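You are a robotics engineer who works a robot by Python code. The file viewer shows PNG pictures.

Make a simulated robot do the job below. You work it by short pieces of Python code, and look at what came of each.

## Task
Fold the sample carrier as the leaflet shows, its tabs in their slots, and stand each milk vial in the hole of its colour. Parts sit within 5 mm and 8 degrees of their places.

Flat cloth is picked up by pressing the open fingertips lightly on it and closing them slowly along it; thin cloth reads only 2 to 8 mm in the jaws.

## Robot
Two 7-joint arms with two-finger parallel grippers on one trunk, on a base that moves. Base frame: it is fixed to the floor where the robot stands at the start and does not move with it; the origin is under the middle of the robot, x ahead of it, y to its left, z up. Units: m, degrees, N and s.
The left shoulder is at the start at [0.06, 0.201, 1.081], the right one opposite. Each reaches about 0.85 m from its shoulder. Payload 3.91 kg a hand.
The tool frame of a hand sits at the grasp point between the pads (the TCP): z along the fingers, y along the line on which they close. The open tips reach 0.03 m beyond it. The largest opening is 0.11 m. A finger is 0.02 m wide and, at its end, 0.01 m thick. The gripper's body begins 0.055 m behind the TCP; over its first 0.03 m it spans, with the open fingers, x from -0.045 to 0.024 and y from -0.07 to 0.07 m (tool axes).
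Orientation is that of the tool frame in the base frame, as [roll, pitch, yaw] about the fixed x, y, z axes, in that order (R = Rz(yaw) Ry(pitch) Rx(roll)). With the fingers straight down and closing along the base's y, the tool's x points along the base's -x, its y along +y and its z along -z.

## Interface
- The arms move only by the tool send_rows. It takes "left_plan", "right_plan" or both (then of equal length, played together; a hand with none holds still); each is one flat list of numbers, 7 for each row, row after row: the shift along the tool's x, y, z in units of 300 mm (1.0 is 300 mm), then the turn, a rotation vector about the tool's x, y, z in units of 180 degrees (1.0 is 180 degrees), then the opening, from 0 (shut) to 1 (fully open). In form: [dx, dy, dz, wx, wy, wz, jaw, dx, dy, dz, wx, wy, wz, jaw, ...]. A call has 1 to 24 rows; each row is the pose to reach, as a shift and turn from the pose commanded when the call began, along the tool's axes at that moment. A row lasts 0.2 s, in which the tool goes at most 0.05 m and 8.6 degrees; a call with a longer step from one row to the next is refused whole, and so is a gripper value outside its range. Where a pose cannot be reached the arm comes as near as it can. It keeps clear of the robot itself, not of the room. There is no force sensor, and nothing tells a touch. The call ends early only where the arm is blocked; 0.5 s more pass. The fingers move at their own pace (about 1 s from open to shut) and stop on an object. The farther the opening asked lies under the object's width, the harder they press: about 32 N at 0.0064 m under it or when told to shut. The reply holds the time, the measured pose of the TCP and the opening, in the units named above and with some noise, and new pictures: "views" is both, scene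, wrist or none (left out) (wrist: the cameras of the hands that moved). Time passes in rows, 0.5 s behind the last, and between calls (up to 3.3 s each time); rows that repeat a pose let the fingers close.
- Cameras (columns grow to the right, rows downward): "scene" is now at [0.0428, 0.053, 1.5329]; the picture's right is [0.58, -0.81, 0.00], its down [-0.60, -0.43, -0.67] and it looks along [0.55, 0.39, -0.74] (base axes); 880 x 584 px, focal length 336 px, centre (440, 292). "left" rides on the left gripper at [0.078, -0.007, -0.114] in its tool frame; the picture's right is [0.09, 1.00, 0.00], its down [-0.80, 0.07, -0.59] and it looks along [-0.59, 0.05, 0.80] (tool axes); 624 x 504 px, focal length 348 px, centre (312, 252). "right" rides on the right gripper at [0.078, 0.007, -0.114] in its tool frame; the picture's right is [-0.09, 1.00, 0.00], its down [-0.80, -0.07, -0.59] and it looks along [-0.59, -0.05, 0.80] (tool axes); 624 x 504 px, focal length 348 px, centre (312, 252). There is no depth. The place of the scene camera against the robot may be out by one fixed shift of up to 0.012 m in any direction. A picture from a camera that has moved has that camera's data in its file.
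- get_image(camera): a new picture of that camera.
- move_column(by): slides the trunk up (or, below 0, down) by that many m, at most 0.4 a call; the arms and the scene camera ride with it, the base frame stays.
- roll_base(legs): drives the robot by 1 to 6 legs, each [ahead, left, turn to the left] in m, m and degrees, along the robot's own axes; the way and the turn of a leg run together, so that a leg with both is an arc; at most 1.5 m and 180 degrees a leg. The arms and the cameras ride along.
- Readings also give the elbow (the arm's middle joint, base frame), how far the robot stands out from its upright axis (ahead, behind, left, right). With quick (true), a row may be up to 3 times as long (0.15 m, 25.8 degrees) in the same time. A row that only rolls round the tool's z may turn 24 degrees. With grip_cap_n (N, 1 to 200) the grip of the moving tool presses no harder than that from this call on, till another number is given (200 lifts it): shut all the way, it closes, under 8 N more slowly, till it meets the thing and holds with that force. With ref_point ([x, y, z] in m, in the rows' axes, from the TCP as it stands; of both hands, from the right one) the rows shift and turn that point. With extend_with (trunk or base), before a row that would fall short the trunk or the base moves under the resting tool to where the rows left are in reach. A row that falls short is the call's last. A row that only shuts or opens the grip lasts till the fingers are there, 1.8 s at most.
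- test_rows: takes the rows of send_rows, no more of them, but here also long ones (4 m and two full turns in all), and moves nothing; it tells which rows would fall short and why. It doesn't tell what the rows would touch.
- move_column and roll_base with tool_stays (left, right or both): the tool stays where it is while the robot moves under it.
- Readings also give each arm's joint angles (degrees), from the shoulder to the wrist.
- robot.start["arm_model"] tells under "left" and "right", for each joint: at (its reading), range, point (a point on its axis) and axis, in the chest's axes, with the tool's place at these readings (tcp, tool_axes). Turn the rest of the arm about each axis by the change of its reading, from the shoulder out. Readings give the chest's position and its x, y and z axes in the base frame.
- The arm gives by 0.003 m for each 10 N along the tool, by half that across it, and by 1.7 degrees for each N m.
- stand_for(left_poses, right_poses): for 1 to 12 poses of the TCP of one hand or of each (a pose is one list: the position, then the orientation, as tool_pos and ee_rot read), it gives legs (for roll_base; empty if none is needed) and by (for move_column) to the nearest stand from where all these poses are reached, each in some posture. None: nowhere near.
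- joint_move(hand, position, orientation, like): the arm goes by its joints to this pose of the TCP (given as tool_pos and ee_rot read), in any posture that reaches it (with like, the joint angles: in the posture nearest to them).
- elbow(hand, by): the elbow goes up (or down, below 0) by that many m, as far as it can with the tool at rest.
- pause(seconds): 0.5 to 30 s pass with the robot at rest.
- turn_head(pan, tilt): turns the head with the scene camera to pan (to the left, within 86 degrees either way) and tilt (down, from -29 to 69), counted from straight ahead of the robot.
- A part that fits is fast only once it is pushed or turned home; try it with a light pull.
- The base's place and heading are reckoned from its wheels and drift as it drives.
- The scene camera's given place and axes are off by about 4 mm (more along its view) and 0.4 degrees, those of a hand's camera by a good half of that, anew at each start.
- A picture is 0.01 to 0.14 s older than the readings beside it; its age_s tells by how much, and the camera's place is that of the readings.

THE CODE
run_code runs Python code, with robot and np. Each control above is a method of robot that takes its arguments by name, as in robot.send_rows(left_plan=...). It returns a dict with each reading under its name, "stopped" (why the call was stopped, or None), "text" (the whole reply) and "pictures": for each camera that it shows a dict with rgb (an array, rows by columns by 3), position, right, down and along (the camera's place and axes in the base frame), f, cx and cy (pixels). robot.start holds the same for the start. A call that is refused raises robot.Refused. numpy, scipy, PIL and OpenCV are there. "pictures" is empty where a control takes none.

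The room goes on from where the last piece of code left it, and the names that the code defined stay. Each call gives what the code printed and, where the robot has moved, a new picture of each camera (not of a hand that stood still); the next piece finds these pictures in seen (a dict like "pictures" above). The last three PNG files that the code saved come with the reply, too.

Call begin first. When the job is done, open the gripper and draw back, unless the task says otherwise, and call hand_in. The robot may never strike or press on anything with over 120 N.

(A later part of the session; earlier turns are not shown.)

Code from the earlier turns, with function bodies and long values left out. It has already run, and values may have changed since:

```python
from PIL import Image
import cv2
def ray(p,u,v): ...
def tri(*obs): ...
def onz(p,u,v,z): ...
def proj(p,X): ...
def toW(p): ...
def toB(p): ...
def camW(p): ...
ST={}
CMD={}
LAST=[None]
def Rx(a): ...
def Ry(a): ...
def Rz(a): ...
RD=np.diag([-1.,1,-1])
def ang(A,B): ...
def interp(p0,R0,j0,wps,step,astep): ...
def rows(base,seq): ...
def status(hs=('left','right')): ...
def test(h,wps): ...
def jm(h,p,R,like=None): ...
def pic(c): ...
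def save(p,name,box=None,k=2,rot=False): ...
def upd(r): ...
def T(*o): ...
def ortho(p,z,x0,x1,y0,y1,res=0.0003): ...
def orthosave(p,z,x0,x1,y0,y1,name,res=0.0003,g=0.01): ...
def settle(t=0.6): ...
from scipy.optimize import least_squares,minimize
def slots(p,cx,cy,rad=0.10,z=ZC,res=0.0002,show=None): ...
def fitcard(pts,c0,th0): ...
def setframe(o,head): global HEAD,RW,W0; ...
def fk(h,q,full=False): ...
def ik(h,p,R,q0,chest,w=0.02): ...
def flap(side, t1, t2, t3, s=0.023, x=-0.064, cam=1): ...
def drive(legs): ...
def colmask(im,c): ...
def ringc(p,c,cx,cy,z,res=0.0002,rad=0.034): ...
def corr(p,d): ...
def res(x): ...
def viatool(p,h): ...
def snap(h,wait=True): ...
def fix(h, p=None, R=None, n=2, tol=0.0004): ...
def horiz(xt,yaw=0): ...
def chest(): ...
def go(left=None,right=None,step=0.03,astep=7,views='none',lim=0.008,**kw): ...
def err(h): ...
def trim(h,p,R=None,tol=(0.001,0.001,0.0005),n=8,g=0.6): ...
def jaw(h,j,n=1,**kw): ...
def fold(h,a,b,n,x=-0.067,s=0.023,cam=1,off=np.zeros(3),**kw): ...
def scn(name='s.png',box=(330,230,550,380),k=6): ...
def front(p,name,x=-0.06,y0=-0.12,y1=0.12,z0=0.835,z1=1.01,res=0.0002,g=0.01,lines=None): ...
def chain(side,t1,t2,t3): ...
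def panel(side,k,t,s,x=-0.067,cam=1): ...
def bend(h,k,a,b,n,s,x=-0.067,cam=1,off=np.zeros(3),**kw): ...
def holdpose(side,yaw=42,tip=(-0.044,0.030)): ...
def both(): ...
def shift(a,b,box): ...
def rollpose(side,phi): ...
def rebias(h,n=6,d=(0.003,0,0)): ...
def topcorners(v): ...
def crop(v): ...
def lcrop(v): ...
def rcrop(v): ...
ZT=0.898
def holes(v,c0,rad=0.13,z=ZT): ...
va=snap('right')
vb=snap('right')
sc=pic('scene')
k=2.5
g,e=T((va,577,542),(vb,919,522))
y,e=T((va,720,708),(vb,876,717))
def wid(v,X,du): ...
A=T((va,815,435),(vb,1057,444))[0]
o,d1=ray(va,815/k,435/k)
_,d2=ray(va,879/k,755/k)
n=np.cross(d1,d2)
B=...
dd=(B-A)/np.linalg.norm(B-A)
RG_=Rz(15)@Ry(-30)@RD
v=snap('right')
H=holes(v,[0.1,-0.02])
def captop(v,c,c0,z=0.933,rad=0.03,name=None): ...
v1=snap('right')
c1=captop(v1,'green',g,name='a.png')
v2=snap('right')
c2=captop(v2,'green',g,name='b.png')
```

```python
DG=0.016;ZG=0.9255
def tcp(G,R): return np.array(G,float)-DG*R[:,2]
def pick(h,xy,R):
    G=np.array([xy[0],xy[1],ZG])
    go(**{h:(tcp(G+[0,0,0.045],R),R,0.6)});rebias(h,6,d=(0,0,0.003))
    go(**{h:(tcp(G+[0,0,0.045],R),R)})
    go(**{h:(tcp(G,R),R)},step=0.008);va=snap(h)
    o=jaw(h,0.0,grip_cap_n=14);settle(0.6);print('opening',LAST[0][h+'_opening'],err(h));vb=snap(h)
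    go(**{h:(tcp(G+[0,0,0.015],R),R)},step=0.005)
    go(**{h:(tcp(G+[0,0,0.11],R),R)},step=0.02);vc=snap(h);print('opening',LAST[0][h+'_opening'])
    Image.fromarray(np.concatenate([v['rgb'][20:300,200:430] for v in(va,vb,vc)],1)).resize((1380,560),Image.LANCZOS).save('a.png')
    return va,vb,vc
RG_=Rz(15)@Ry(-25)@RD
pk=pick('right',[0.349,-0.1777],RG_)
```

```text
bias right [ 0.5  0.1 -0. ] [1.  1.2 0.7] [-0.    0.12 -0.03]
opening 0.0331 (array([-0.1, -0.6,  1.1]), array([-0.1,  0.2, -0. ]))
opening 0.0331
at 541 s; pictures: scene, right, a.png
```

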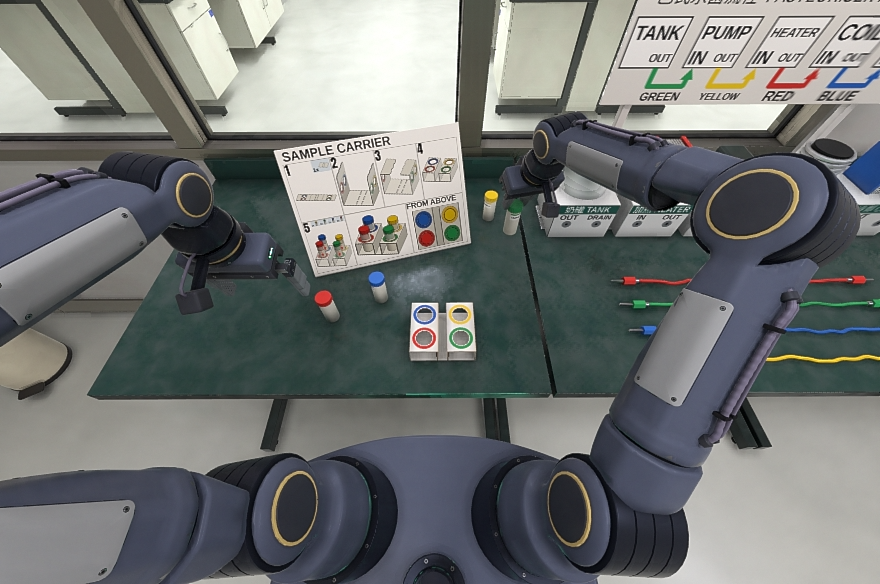

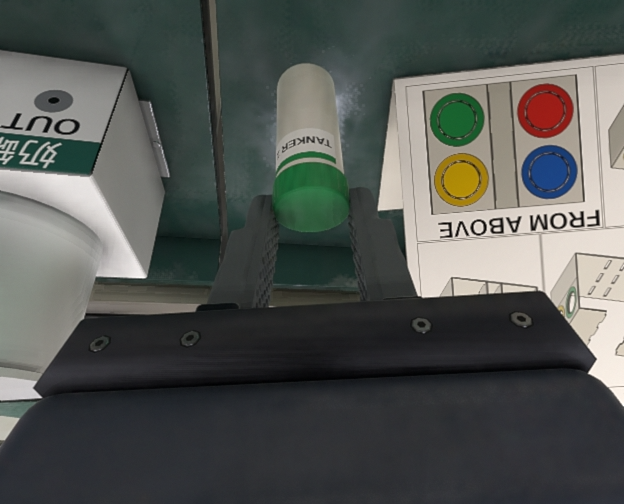

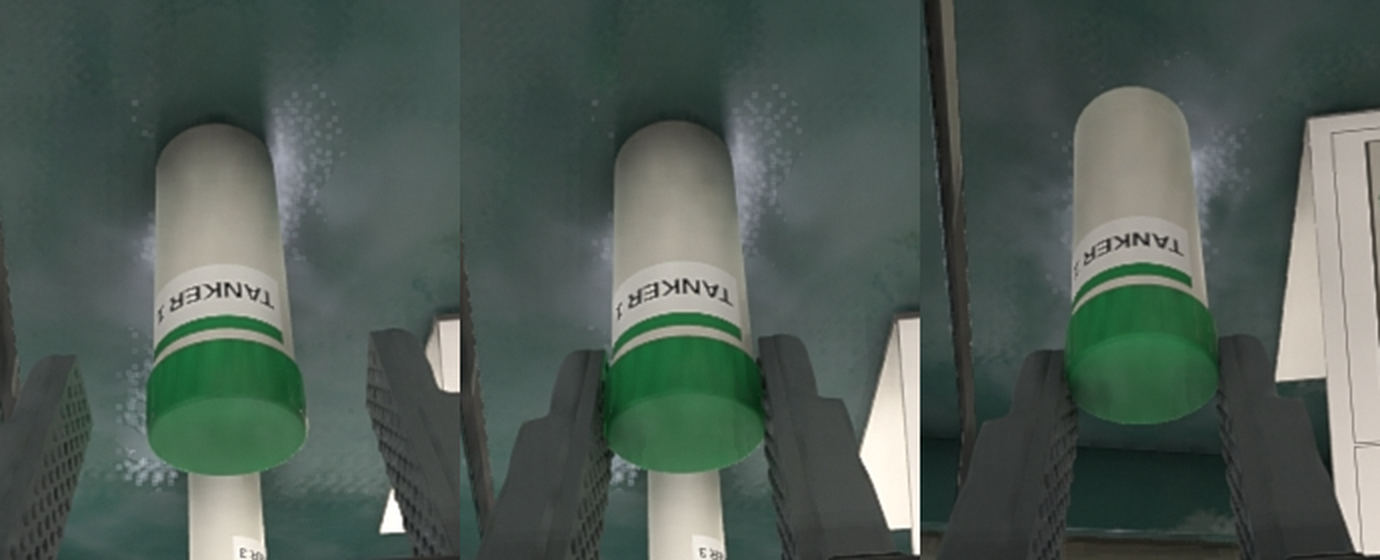

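```python
va,vb,vc=pk
Gb=np.array([0.349,-0.1777,0]);u=Rz(15)@np.array([1.,0,0])
def feats(v,top,ax):
    # far rim of the cap's top, near rim of the cap's top, near rim of the bottom
    n=np.cross(np.cross(ax,u),ax);n/=np.linalg.norm(n)
    return proj(v,[top+0.0175*n,top-0.0175*n,top-0.083*ax-0.016*n])[:,1]
print('before',feats(vb,Gb+[0,0,0.933],np.array([0,0,1.])),[256,217,81])
def f(q):
    ax=np.array([0,0,1.])+q[2]*u;ax/=np.linalg.norm(ax)
    d0=feats(vb,Gb+[0,0,0.933],np.array([0,0,1.]))-[256,217,81]
    return np.r_[feats(vc,Gb+[0,0,0.933+0.11+q[1]]+q[0]*u,ax)-d0-[231.5,188,63.5],q[0]*100,q[2]*5]
s_=least_squares(f,[0,-0.01,0],x_scale=[1e-3,1e-3,1e-2]);print(s_.x,s_.fun)
print(shift(vc,camW(seen['right']),(275,100,345,235)))
```

```text
before [256.7551 215.4226  82.4908] [256, 217, 81]
[-0.0004 -0.0159 -0.0052] [-0.0066  0.0048  0.0017 -0.037  -0.0258]
(0.0, 0.0, 1.0)
at 541 s; pictures: none, as the robot has not moved
```

```python
G=np.array([0.349,-0.1777,ZG])
go(right=(tcp(G+[0,0,0.016+0.008],RG_),RG_),step=0.018);v=snap('right',wait=False);print(LAST[0]['clock'],LAST[0]['right_opening'],shift(vc,v,(280,130,340,228)))
settle(2);v=snap('right',wait=False);print(LAST[0]['clock'],LAST[0]['right_opening'],shift(vc,v,(280,130,340,228)))
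print(LAST[0]['text'])
```

```text
542.3 0.0331 (0.0, 0.0, 0.99)
544.3 0.0331 (0.0, 0.0, 0.99)
clock: 544.3
left_tool_pos: [0.3692, 0.6209, 1.1197]
left_ee_rot: [-179.9, 10.1, -164.7]
left_opening: 0.11
left_joint angles: [4.7, -6.5, 7.9, 113.2, -21.4, 65.1, 9.0]
left_elbow: [0.0339, 0.5758, 1.4017]
right_tool_pos: [0.7581, 0.2619, 0.9643]
right_ee_rot: [-180.0, 24.6, -149.6]
right_opening: 0.0331
right_joint angles: [5.9, 45.5, 13.6, 80.0, -39.2, 37.0, 10.4]
right_elbow: [0.4655, 0.0539, 1.3009]
trunk travel left (down, up): [-0.53, 0.06]
robot x, y, heading: [0.0973, 0.2685, 15.5]
stands out: [0.666, 0.287, 0.378, 0.379]
chest position: [0.0965, 0.2671, 1.0857]
chest axes: [[0.9642, 0.265, -0.0018], [-0.265, 0.9642, -0.0001], [0.0017, 0.0006, 1.0]]
head pan, tilt: [0.0, 54.9]
at 544 s; pictures: scene, right
```

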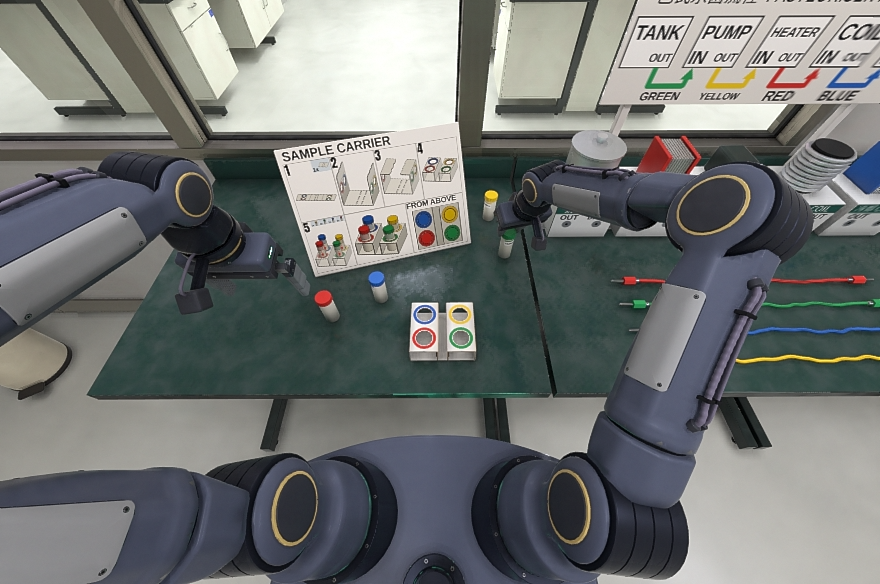

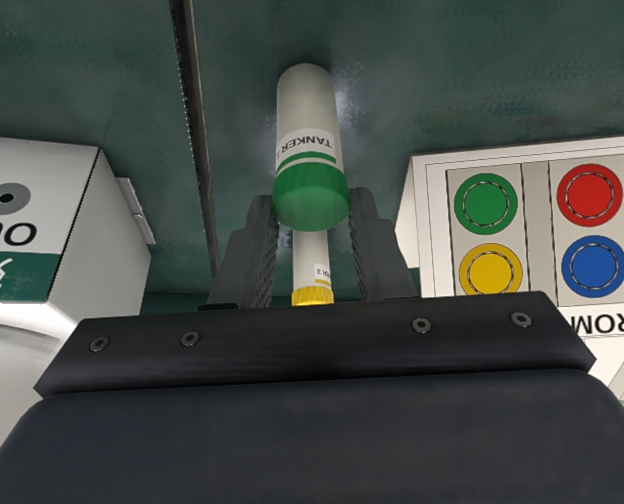

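```python
go(right=(tcp(G+[0,0,0.0165],RG_),RG_),step=0.002);print(err('right'))
jaw('right',0.6)
go(right=(tcp(G,RG_),RG_),step=0.006);va=snap('right');print('vs first',shift(pk[0],va,(285,140,340,250)))
jaw('right',0.0,grip_cap_n=25);settle(1.0);vb=snap('right');print(LAST[0]['right_opening'])
for dz in(0.003,0.006,0.012):
    go(right=(tcp(G+[0,0,dz],RG_),RG_),step=0.003);v=snap('right');print(dz,LAST[0]['right_opening'],shift(vb,v,(285,150,340,250)),err('right'))
```

```text
(array([-0.4,  0.4,  2. ]), array([-0.1,  0.4,  0.1]))
vs first (-6.5, 0.5, 0.93)
0.0325
0.003 0.0325 (0.0, 0.0, 1.0) (array([-0.7,  0. , -0.2]), array([-0.1,  0.2, -0. ]))
0.006 0.0325 (0.0, 0.0, 1.0) (array([-0.5,  0.5, -0.2]), array([-0.1,  0.2, -0. ]))
0.012 0.0325 (0.0, 0.0, 1.0) (array([-0.5,  0.1,  0.7]), array([-0.1,  0.2, -0. ]))
at 554 s; pictures: scene, right
```

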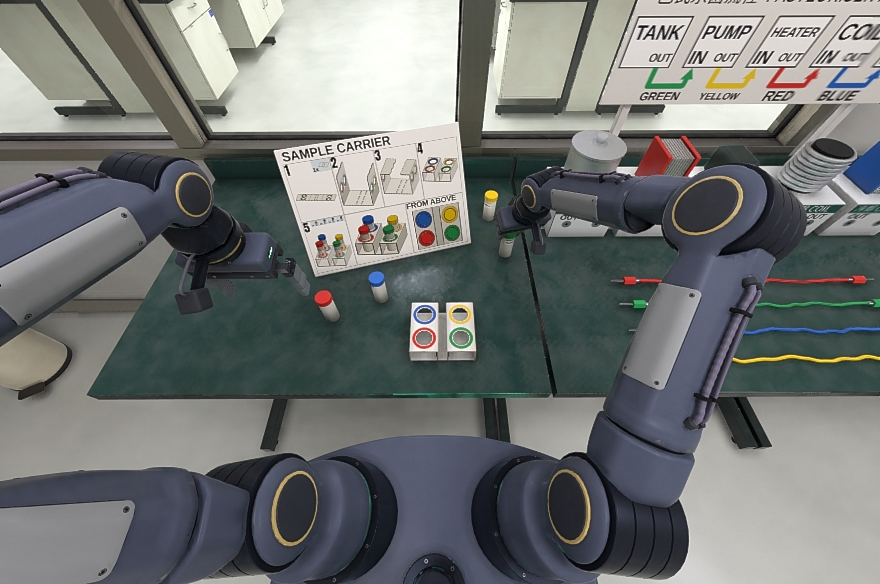

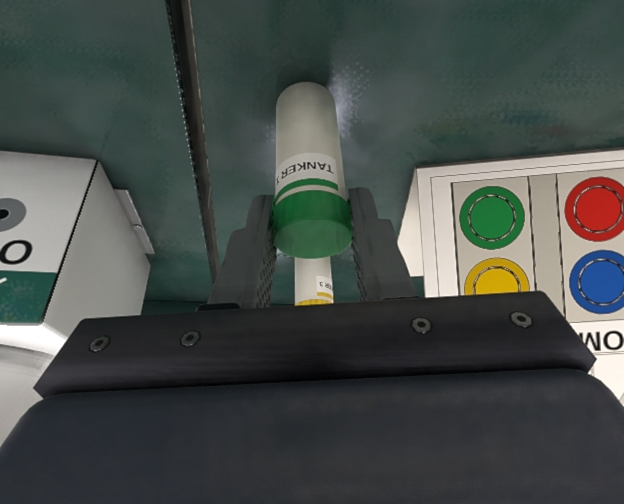

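```python
def hover(h,c,R,R0,xy0):
    go(**{h:(tcp([xy0[0],xy0[1],ZG+0.105],R0),R0)},step=0.02)
    go(**{h:(tcp([H[c][0],H[c][1],ZG+0.105],R),R)},step=0.025)
    go(**{h:(tcp([H[c][0],H[c][1],ZG+0.054],R),R)},step=0.012)
def look(h,c,dz,name='a.png'):
    v=snap(h);cx,cy=H[c][:2];rad=0.04;res=0.0001;ims=[]
    zb=ST[h][0][2]+DG*ST[h][1][2,2]-(ZG-0.85)
    for z,r in((ZT,(0.0175,0.0252)),(zb,(0.016,))):
        im=ortho(v,z,cx-rad,cx+rad,cy-rad,cy+rad,res).copy()
        for r_ in r: cv2.circle(im,(400,400),int(r_/res),(255,0,255),1)
        for k_ in range(-30,31,5): cv2.line(im,(400+k_*10,396),(400+k_*10,404),(255,0,255),1);cv2.line(im,(396,400+k_*10),(404,400+k_*10),(255,0,255),1)
        ims.append(im)
    Image.fromarray(np.concatenate(ims,1)).save(name);print('zb',zb,err(h),'other rings',{k:((q[:2]-H[k][:2])*1000).round(1) for k,q in holes(v,[0.11,-0.013]).items()});return v
hover('right','green',RG_,RG_,[0.349,-0.1777])
v=look('right','green',0.054);print(shift(vb,v,(285,150,340,250)))
```

```text
zb 0.9045755824654546 (array([-1.1,  0.1,  0.6]), array([-0.1,  0.2, -0.1])) other rings {'red': array([-1.5,  2.1]), 'blue': array([-1.1,  2. ])}
(0.0, 0.0, 0.69)
at 560 s; pictures: scene, right, a.png
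```

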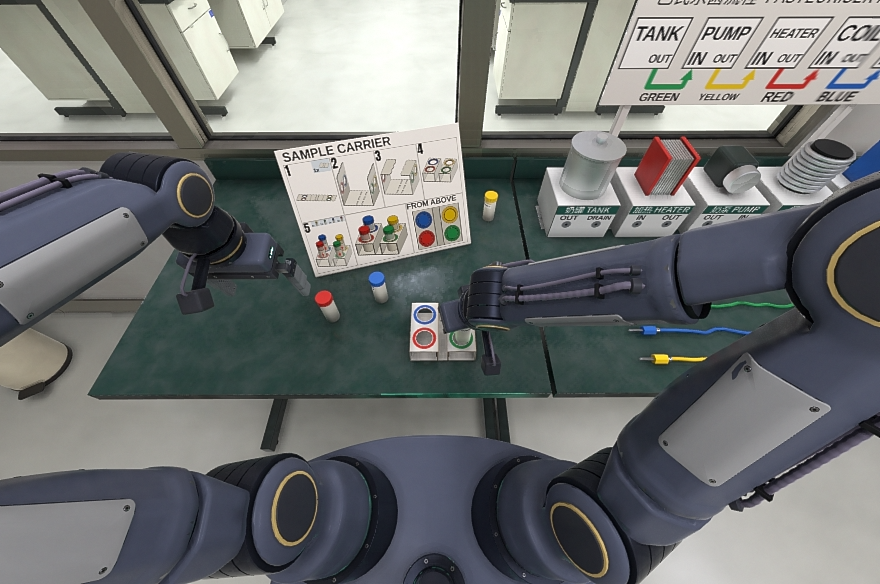

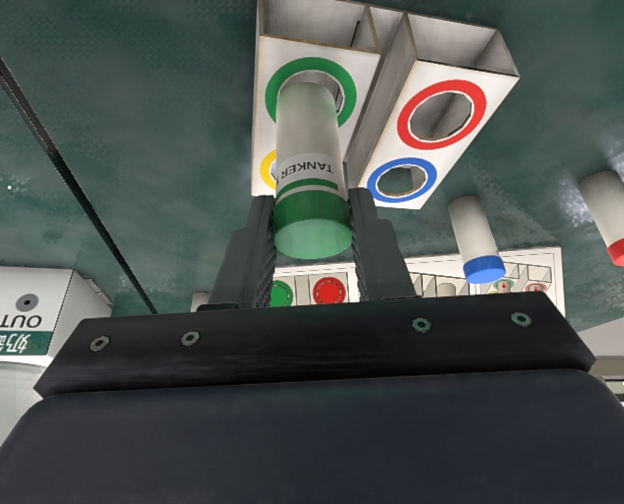

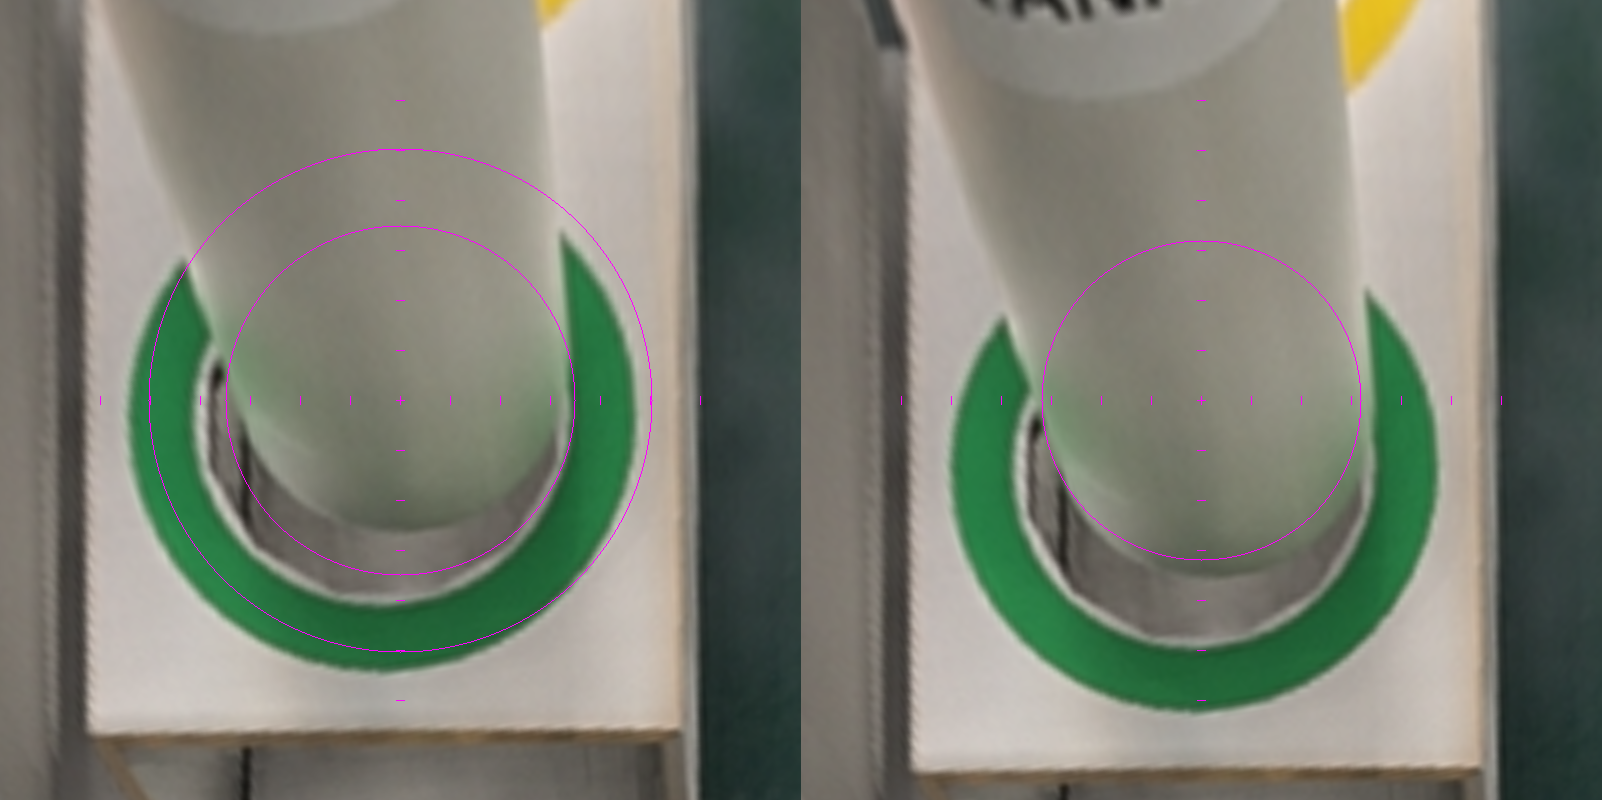

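```python
go(right=(CMD['right'][0]+[-0.0002,0.0024,-0.003],None),step=0.002)
v=look('right','green',0.051)
```

```text
zb 0.9004755824654546 (array([-0. , -1.6, -0.5]), array([-0.1,  0.2, -0.1])) other rings {'red': array([-1.4, -0.3]), 'blue': array([-1.3, -0.4])}
at 561 s; pictures: scene, right, a.png
```

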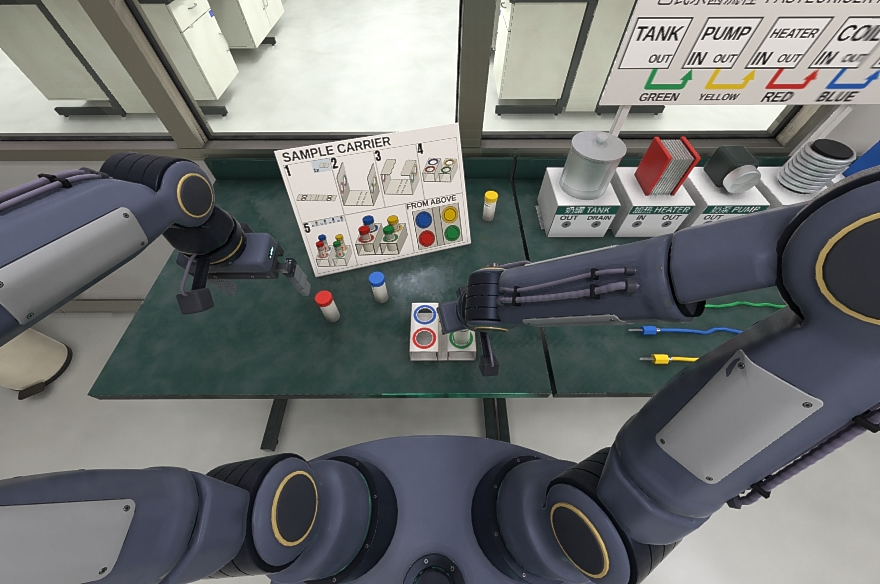

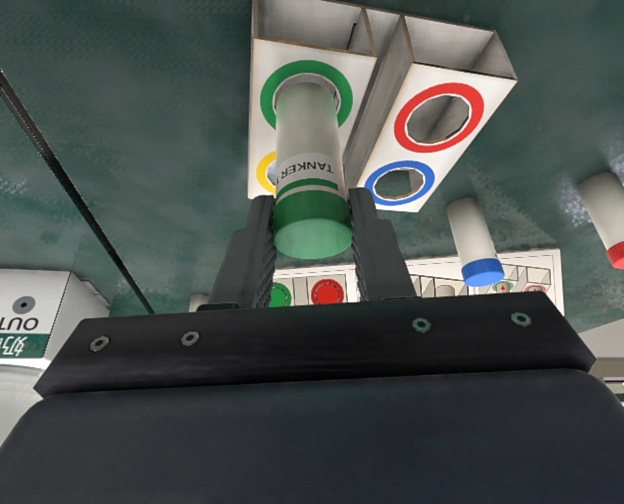

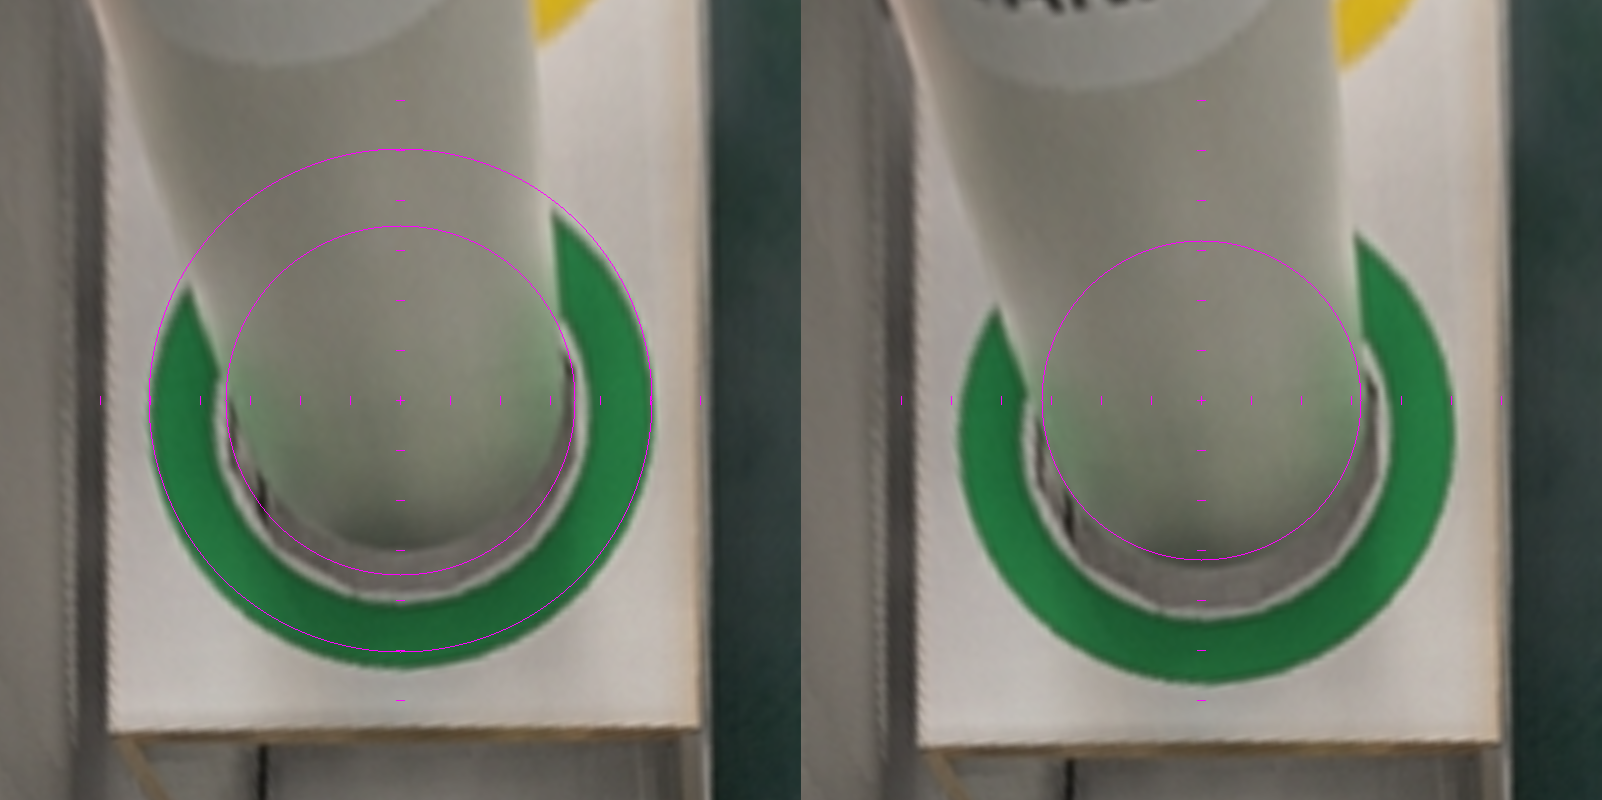

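```python
go(right=(CMD['right'][0]+[-0.0005,-0.0002,-0.009],None),step=0.002)
v=look('right','green',0.042);print(shift(vb,v,(290,160,335,250)))
```

```text
zb 0.8913755824654546 (array([-0.5, -1. , -0.6]), array([-0.1,  0.2, -0.1])) other rings {'red': array([-2.4, -0.5]), 'green': array([-3., -0.]), 'blue': array([-2.6, -0.7])}
(0.0, -0.25, 0.64)
at 563 s; pictures: scene, right, a.png
```

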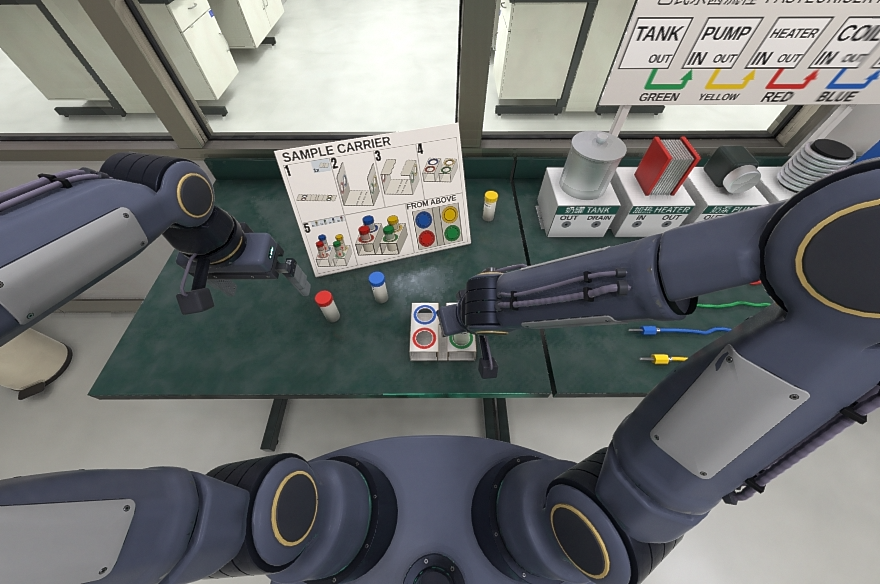

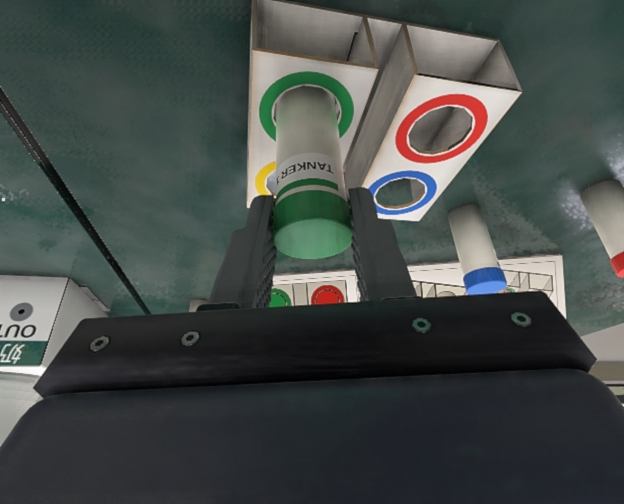

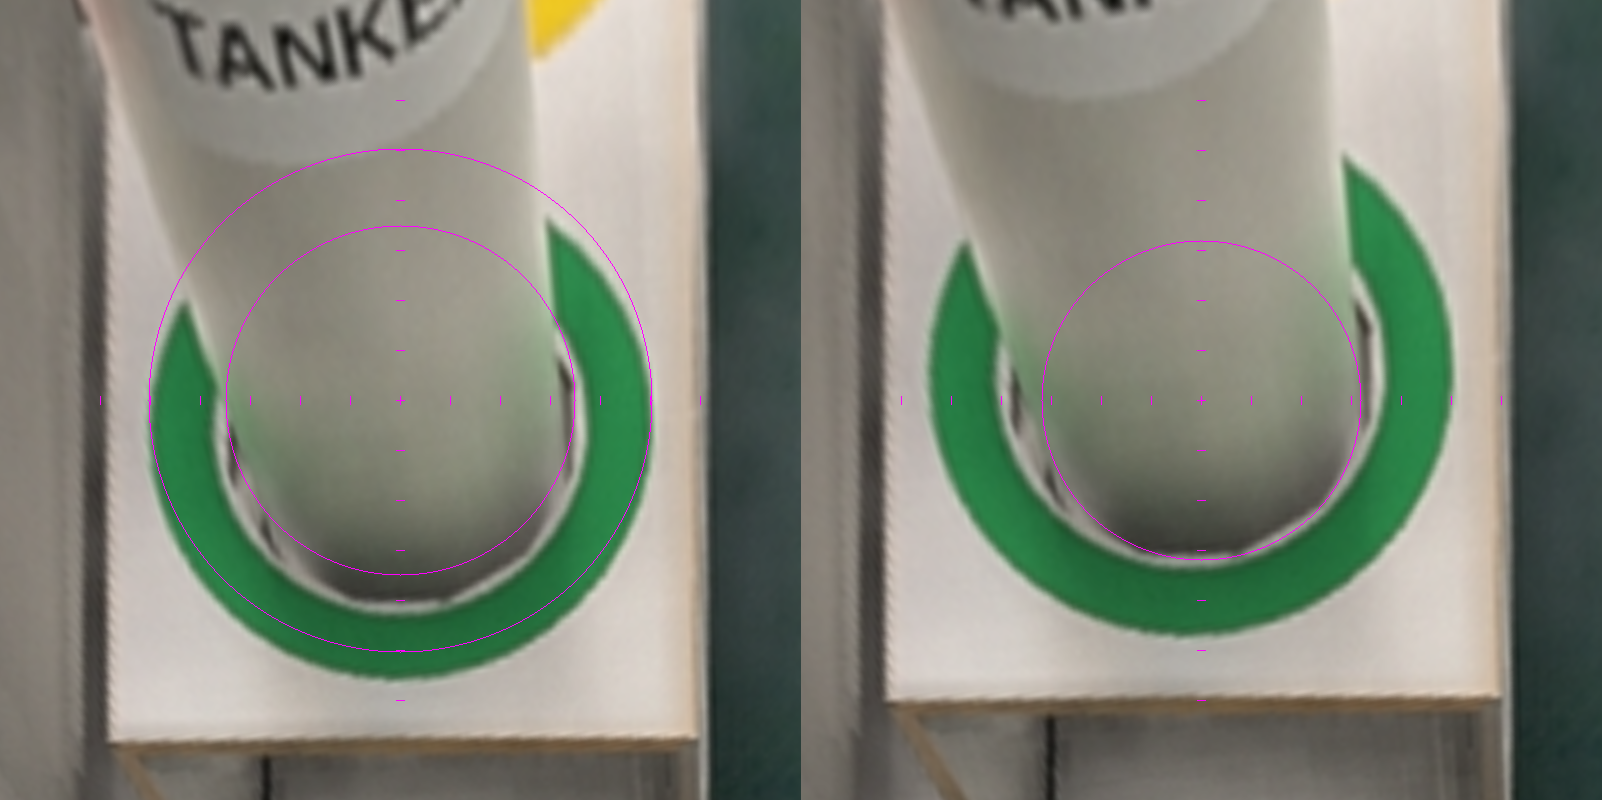

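```python
def setdown(h,dy):
    p,R=CMD[h];zf=ZG+0.003-DG*R[2,2]
    go(**{h:([p[0],p[1]+dy,zf+0.003],R)},step=0.005)
    go(**{h:([p[0],p[1]+dy,zf-0.0003],R)},step=0.001);settle(0.5);print('down',err(h));va=snap(h,False)
    jaw(h,0.48);vb=snap(h);print('cap moved px',shift(va,vb,(295,170,330,245)))
    go(**{h:(CMD[h][0]+[0,0,0.075],R)},step=0.012)
setdown('right',-0.0006)
v=snap('right');save(v,'a.png',box=(130,0,560,300),k=3)
RY=Rz(28)@Ry(-38)@RD
Gy=np.array([0.4995,-0.1478,ZG])
test('right',[([0.33,-0.22,1.02],RY),(tcp(Gy+[0,0,0.045],RY),RY),(tcp(Gy,RY),RY),(tcp(Gy+[-0.03,-0.02,0.06],RY),RY)])
```

```text
down (array([ 0.2, -0.5,  2.1]), array([-0.2,  0.1, -0.1]))
cap moved px (-3.0, 1.0, 0.99)
every row is in reach
at 570 s; pictures: scene, right, a.png
```

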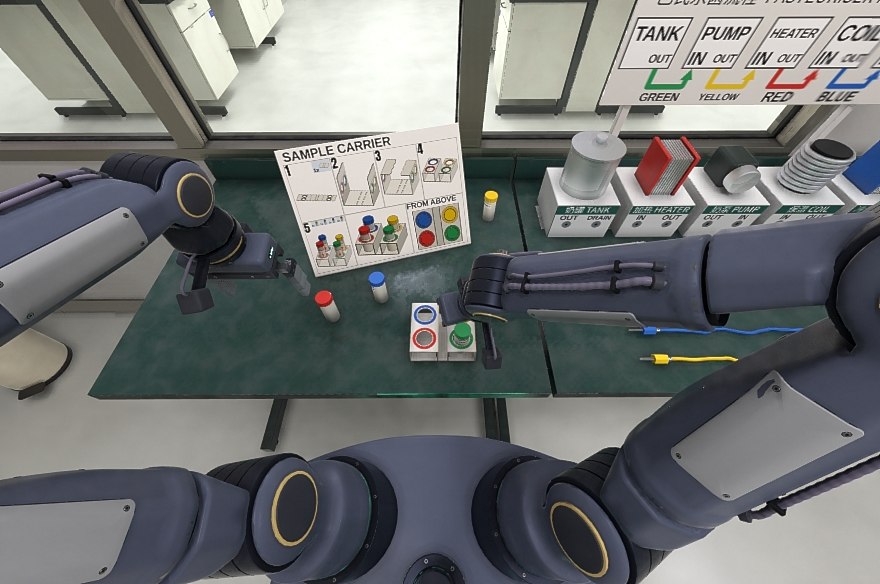

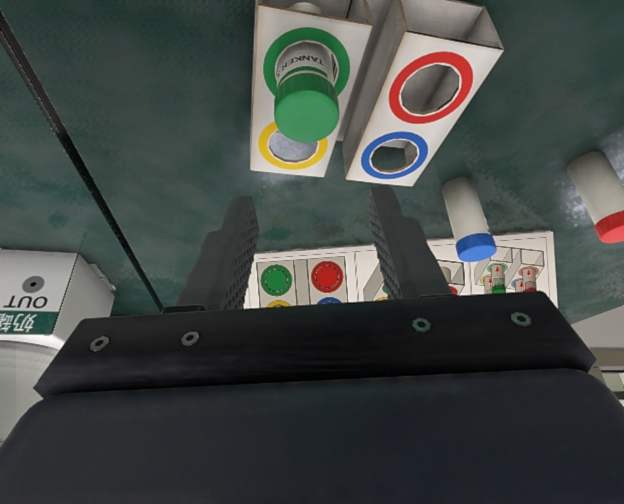

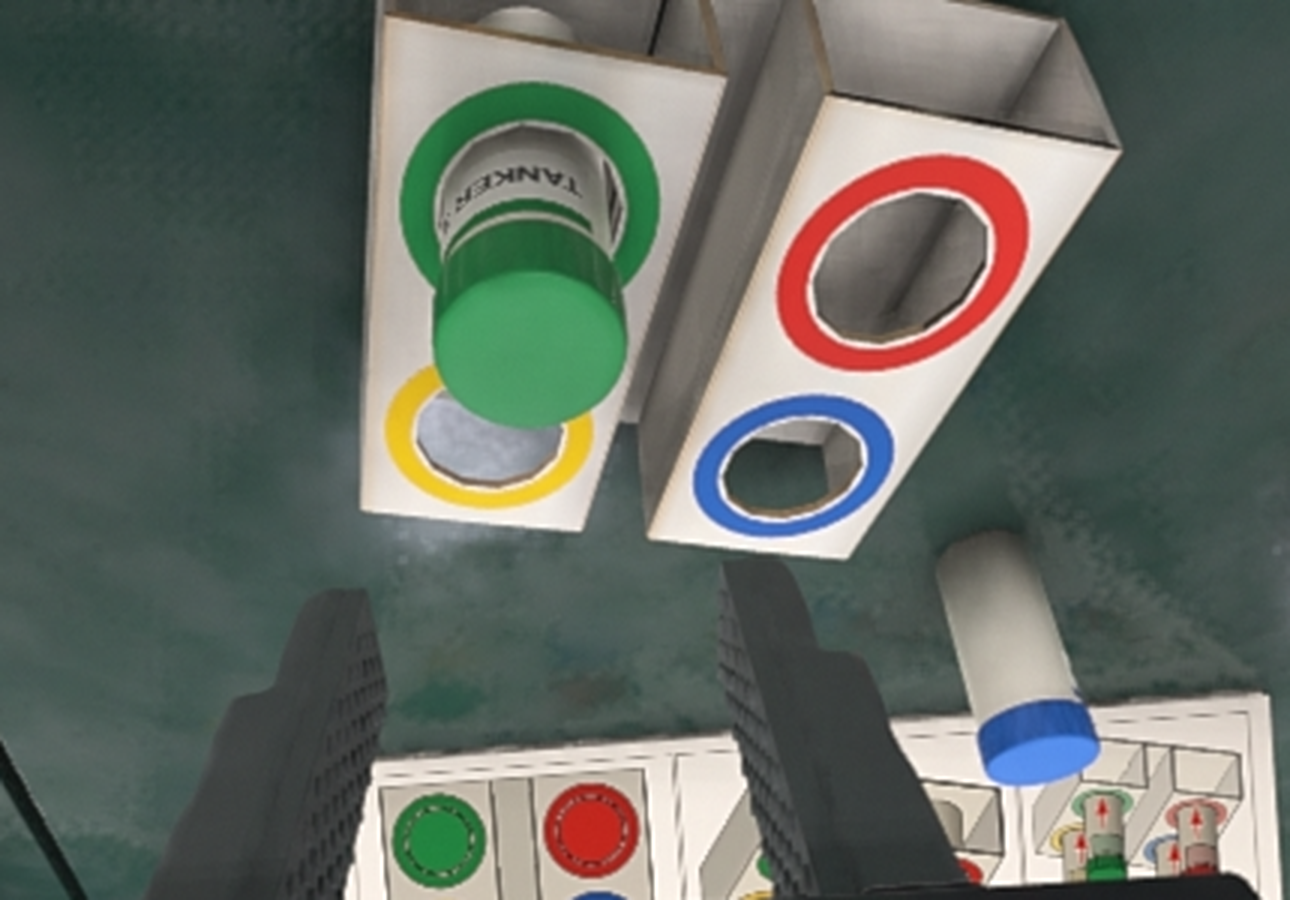

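```python
go(right=[([0.2,-0.17,1.04],Rz(20)@Ry(-30)@RD,0.55),([0.40,-0.205,1.0],RY)]);v1=snap('right');c1=captop(v1,'yellow',Gy)
go(right=(tcp(Gy+[-0.01,-0.005,0.04],RY),RY),step=0.015);v2=snap('right');c2=captop(v2,'yellow',Gy,name='b.png');print(c1,c2,err('right'));status(['right'])
scn('a.png',box=(420,110,640,260))
```

```text
[ 0.5004 -0.1446  0.0174] [ 0.498  -0.1457  0.0171] (array([-0.4,  1.8, -0.4]), array([-0.3,  0.1, -0.1]))
right p [ 0.4804 -0.1557  0.9777] z [ 0.543  0.284 -0.79 ] y [-0.467  0.884 -0.004] open 0.0603 q [8.5, 66.1, 26.2, 42.4, -32.5, 42.9, -20.3] elb [ 0.067 -0.29   1.2  ]
at 576 s; pictures: scene, right, b.png, a.png
```

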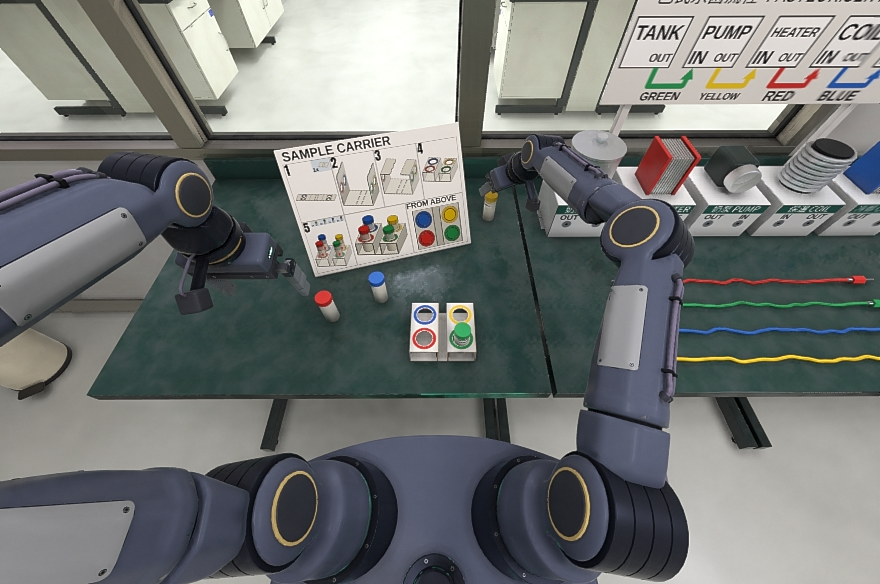

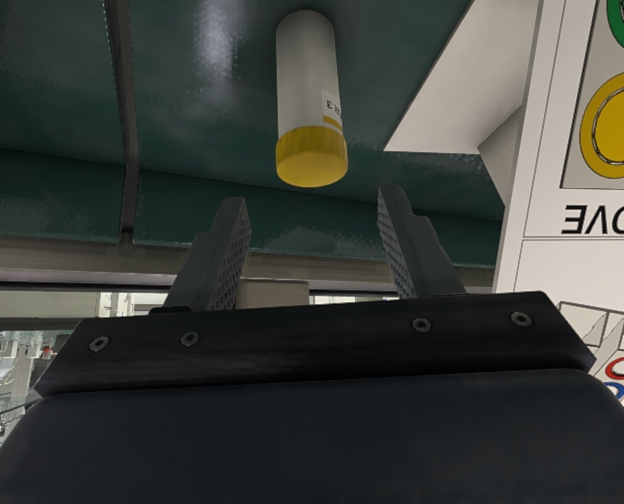

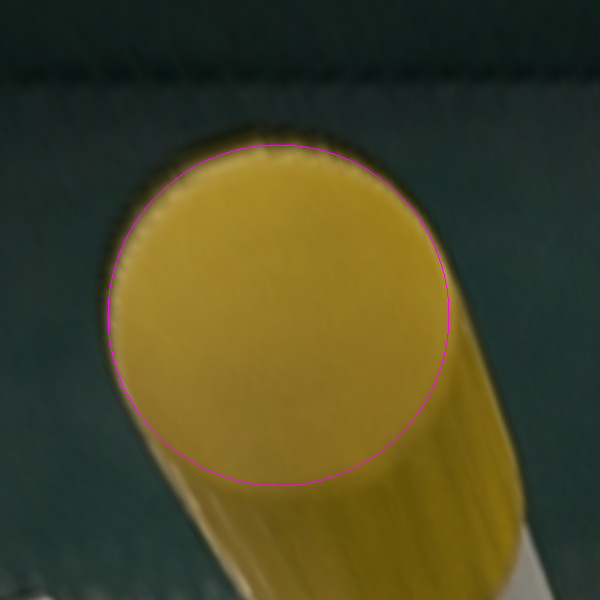

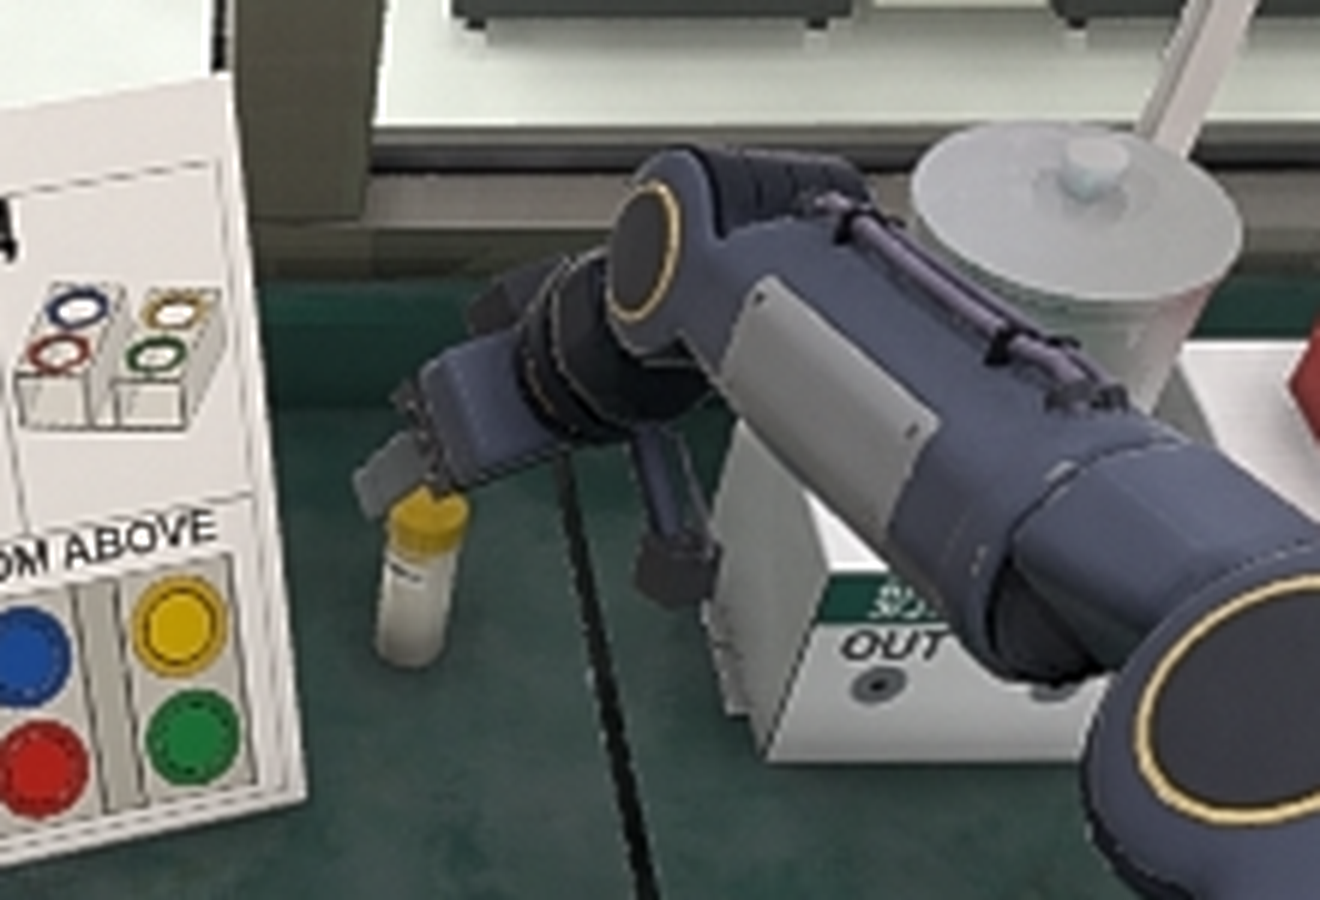

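```python
def grab(h,c,xy,R):
    G=np.array([xy[0],xy[1],ZG])
    go(**{h:(tcp(G+[0,0,0.02],R),R)},step=0.008);go(**{h:(tcp(G,R),R)},step=0.005)
    for i in range(3):
        v=snap(h);q=captop(v,c,G,name='b.png');g_=ST[h][0]+DG*ST[h][1][:,2];d=q[:2]-g_[:2]
        lat=d@R[:2,1];fw=np.array([R[1,1],-R[0,1]]);lon=d@fw;print('cap off: across %.1f along %.1f r %.1f'%(lat*1e3,lon*1e3,q[2]*1e3))
        if abs(lat)<0.0007 and abs(lon)<0.003: break
        dd=lat*R[:2,1]+(lon*fw if abs(lon)>=0.003 else 0);go(**{h:(CMD[h][0]+[dd[0],dd[1],0],R)})
    jaw(h,0.0,grip_cap_n=25);settle(1.0);vb=snap(h);print('opening',LAST[0][h+'_opening']);p=CMD[h][0].copy()
    for dz in(0.003,0.012):
        go(**{h:(p+[0,0,dz],R)},step=0.003);v=snap(h);s_=shift(vb,v,(285,165,340,250));print(dz,LAST[0][h+'_opening'],s_)
        if abs(s_[1])>1: raise RuntimeError('slip')
    return vb
vb=grab('right','yellow',[0.4984,-0.1475],RY)
```

```text
cap off: across 0.1 along 6.1 r 17.3
cap off: across -0.1 along -2.1 r 17.2
opening 0.0334
0.003 0.0334 (0.0, 0.0, 0.99)
0.012 0.0334 (0.25, 0.0, 0.99)
at 585 s; pictures: scene, right, b.png
```

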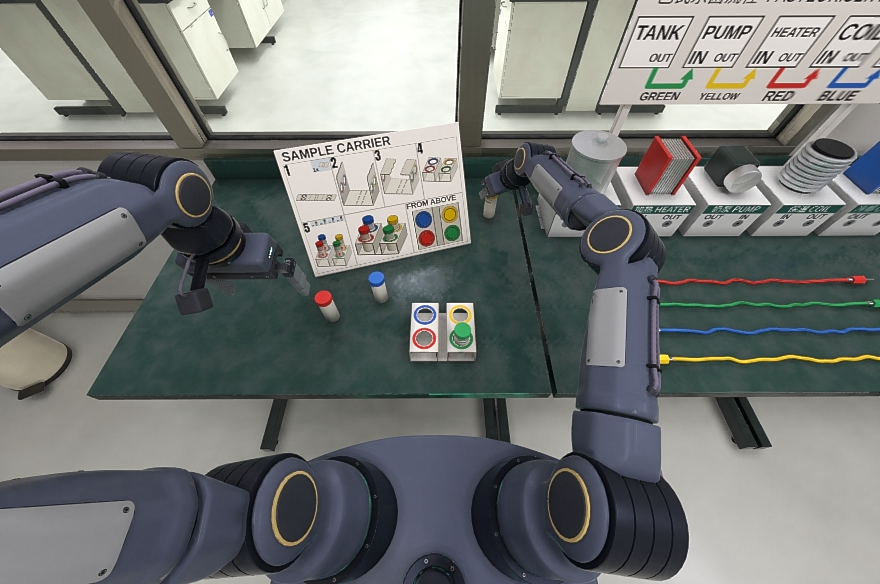

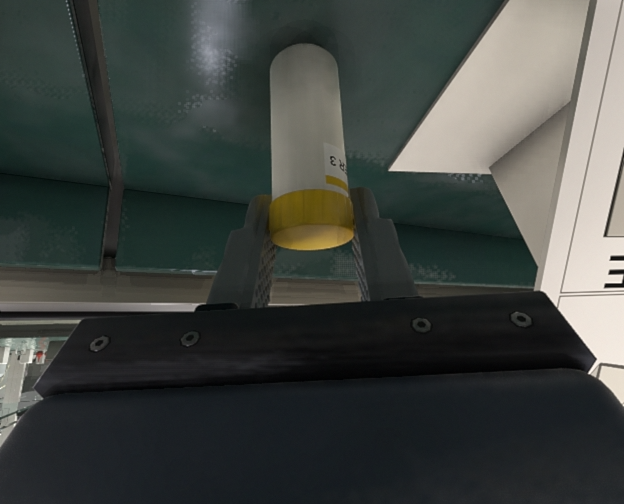

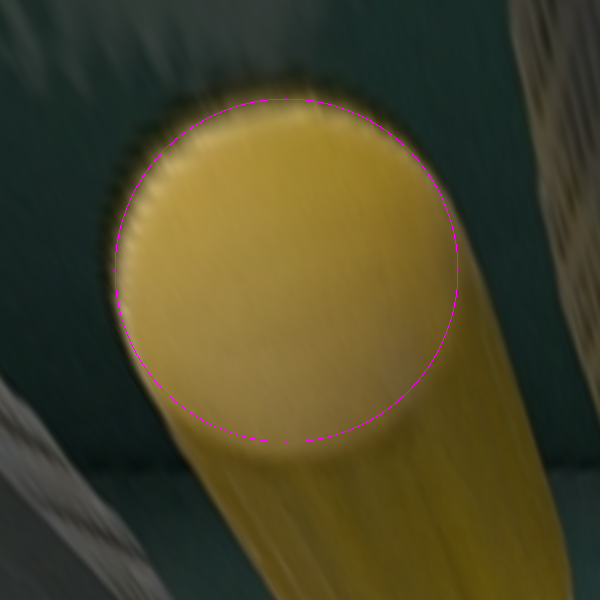

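```python
p=CMD['right'][0]
go(right=[(p+[-0.03,-0.025,0.03],RY),(np.array([0.33,-0.20,1.04]),RY)],step=0.02)
RY2=Rz(40)@Ry(-38)@RD
for k_ in H: H[k_][:2]+=[-0.002,0]
fw=np.array([np.cos(np.radians(40)),np.sin(np.radians(40)),0])
Gh=np.array([H['yellow'][0],H['yellow'][1],ZG])+0.003*fw
test('right',[(tcp(Gh+[0,0,0.105],RY2),RY2),(tcp(Gh,RY2),RY2)])
go(right=(tcp(Gh+[0,0,0.11],RY2),RY2),step=0.025)
go(right=(tcp(Gh+[0,0,0.054],RY2),RY2),step=0.012)
v=look('right','yellow',0.054);print(shift(vb,v,(290,170,335,245)))
```

```text
every row is in reach
zb 0.9050404234725201 (array([-1.4, -0.4,  1.1]), array([-0.2,  0.2,  0.5])) other rings {'red': array([-0.6,  0.5]), 'yellow': array([-1.6, -0.6]), 'blue': array([-0.3,  0.4])}
(-6.75, -1.25, 0.93)
at 592 s; pictures: scene, right, a.png
```

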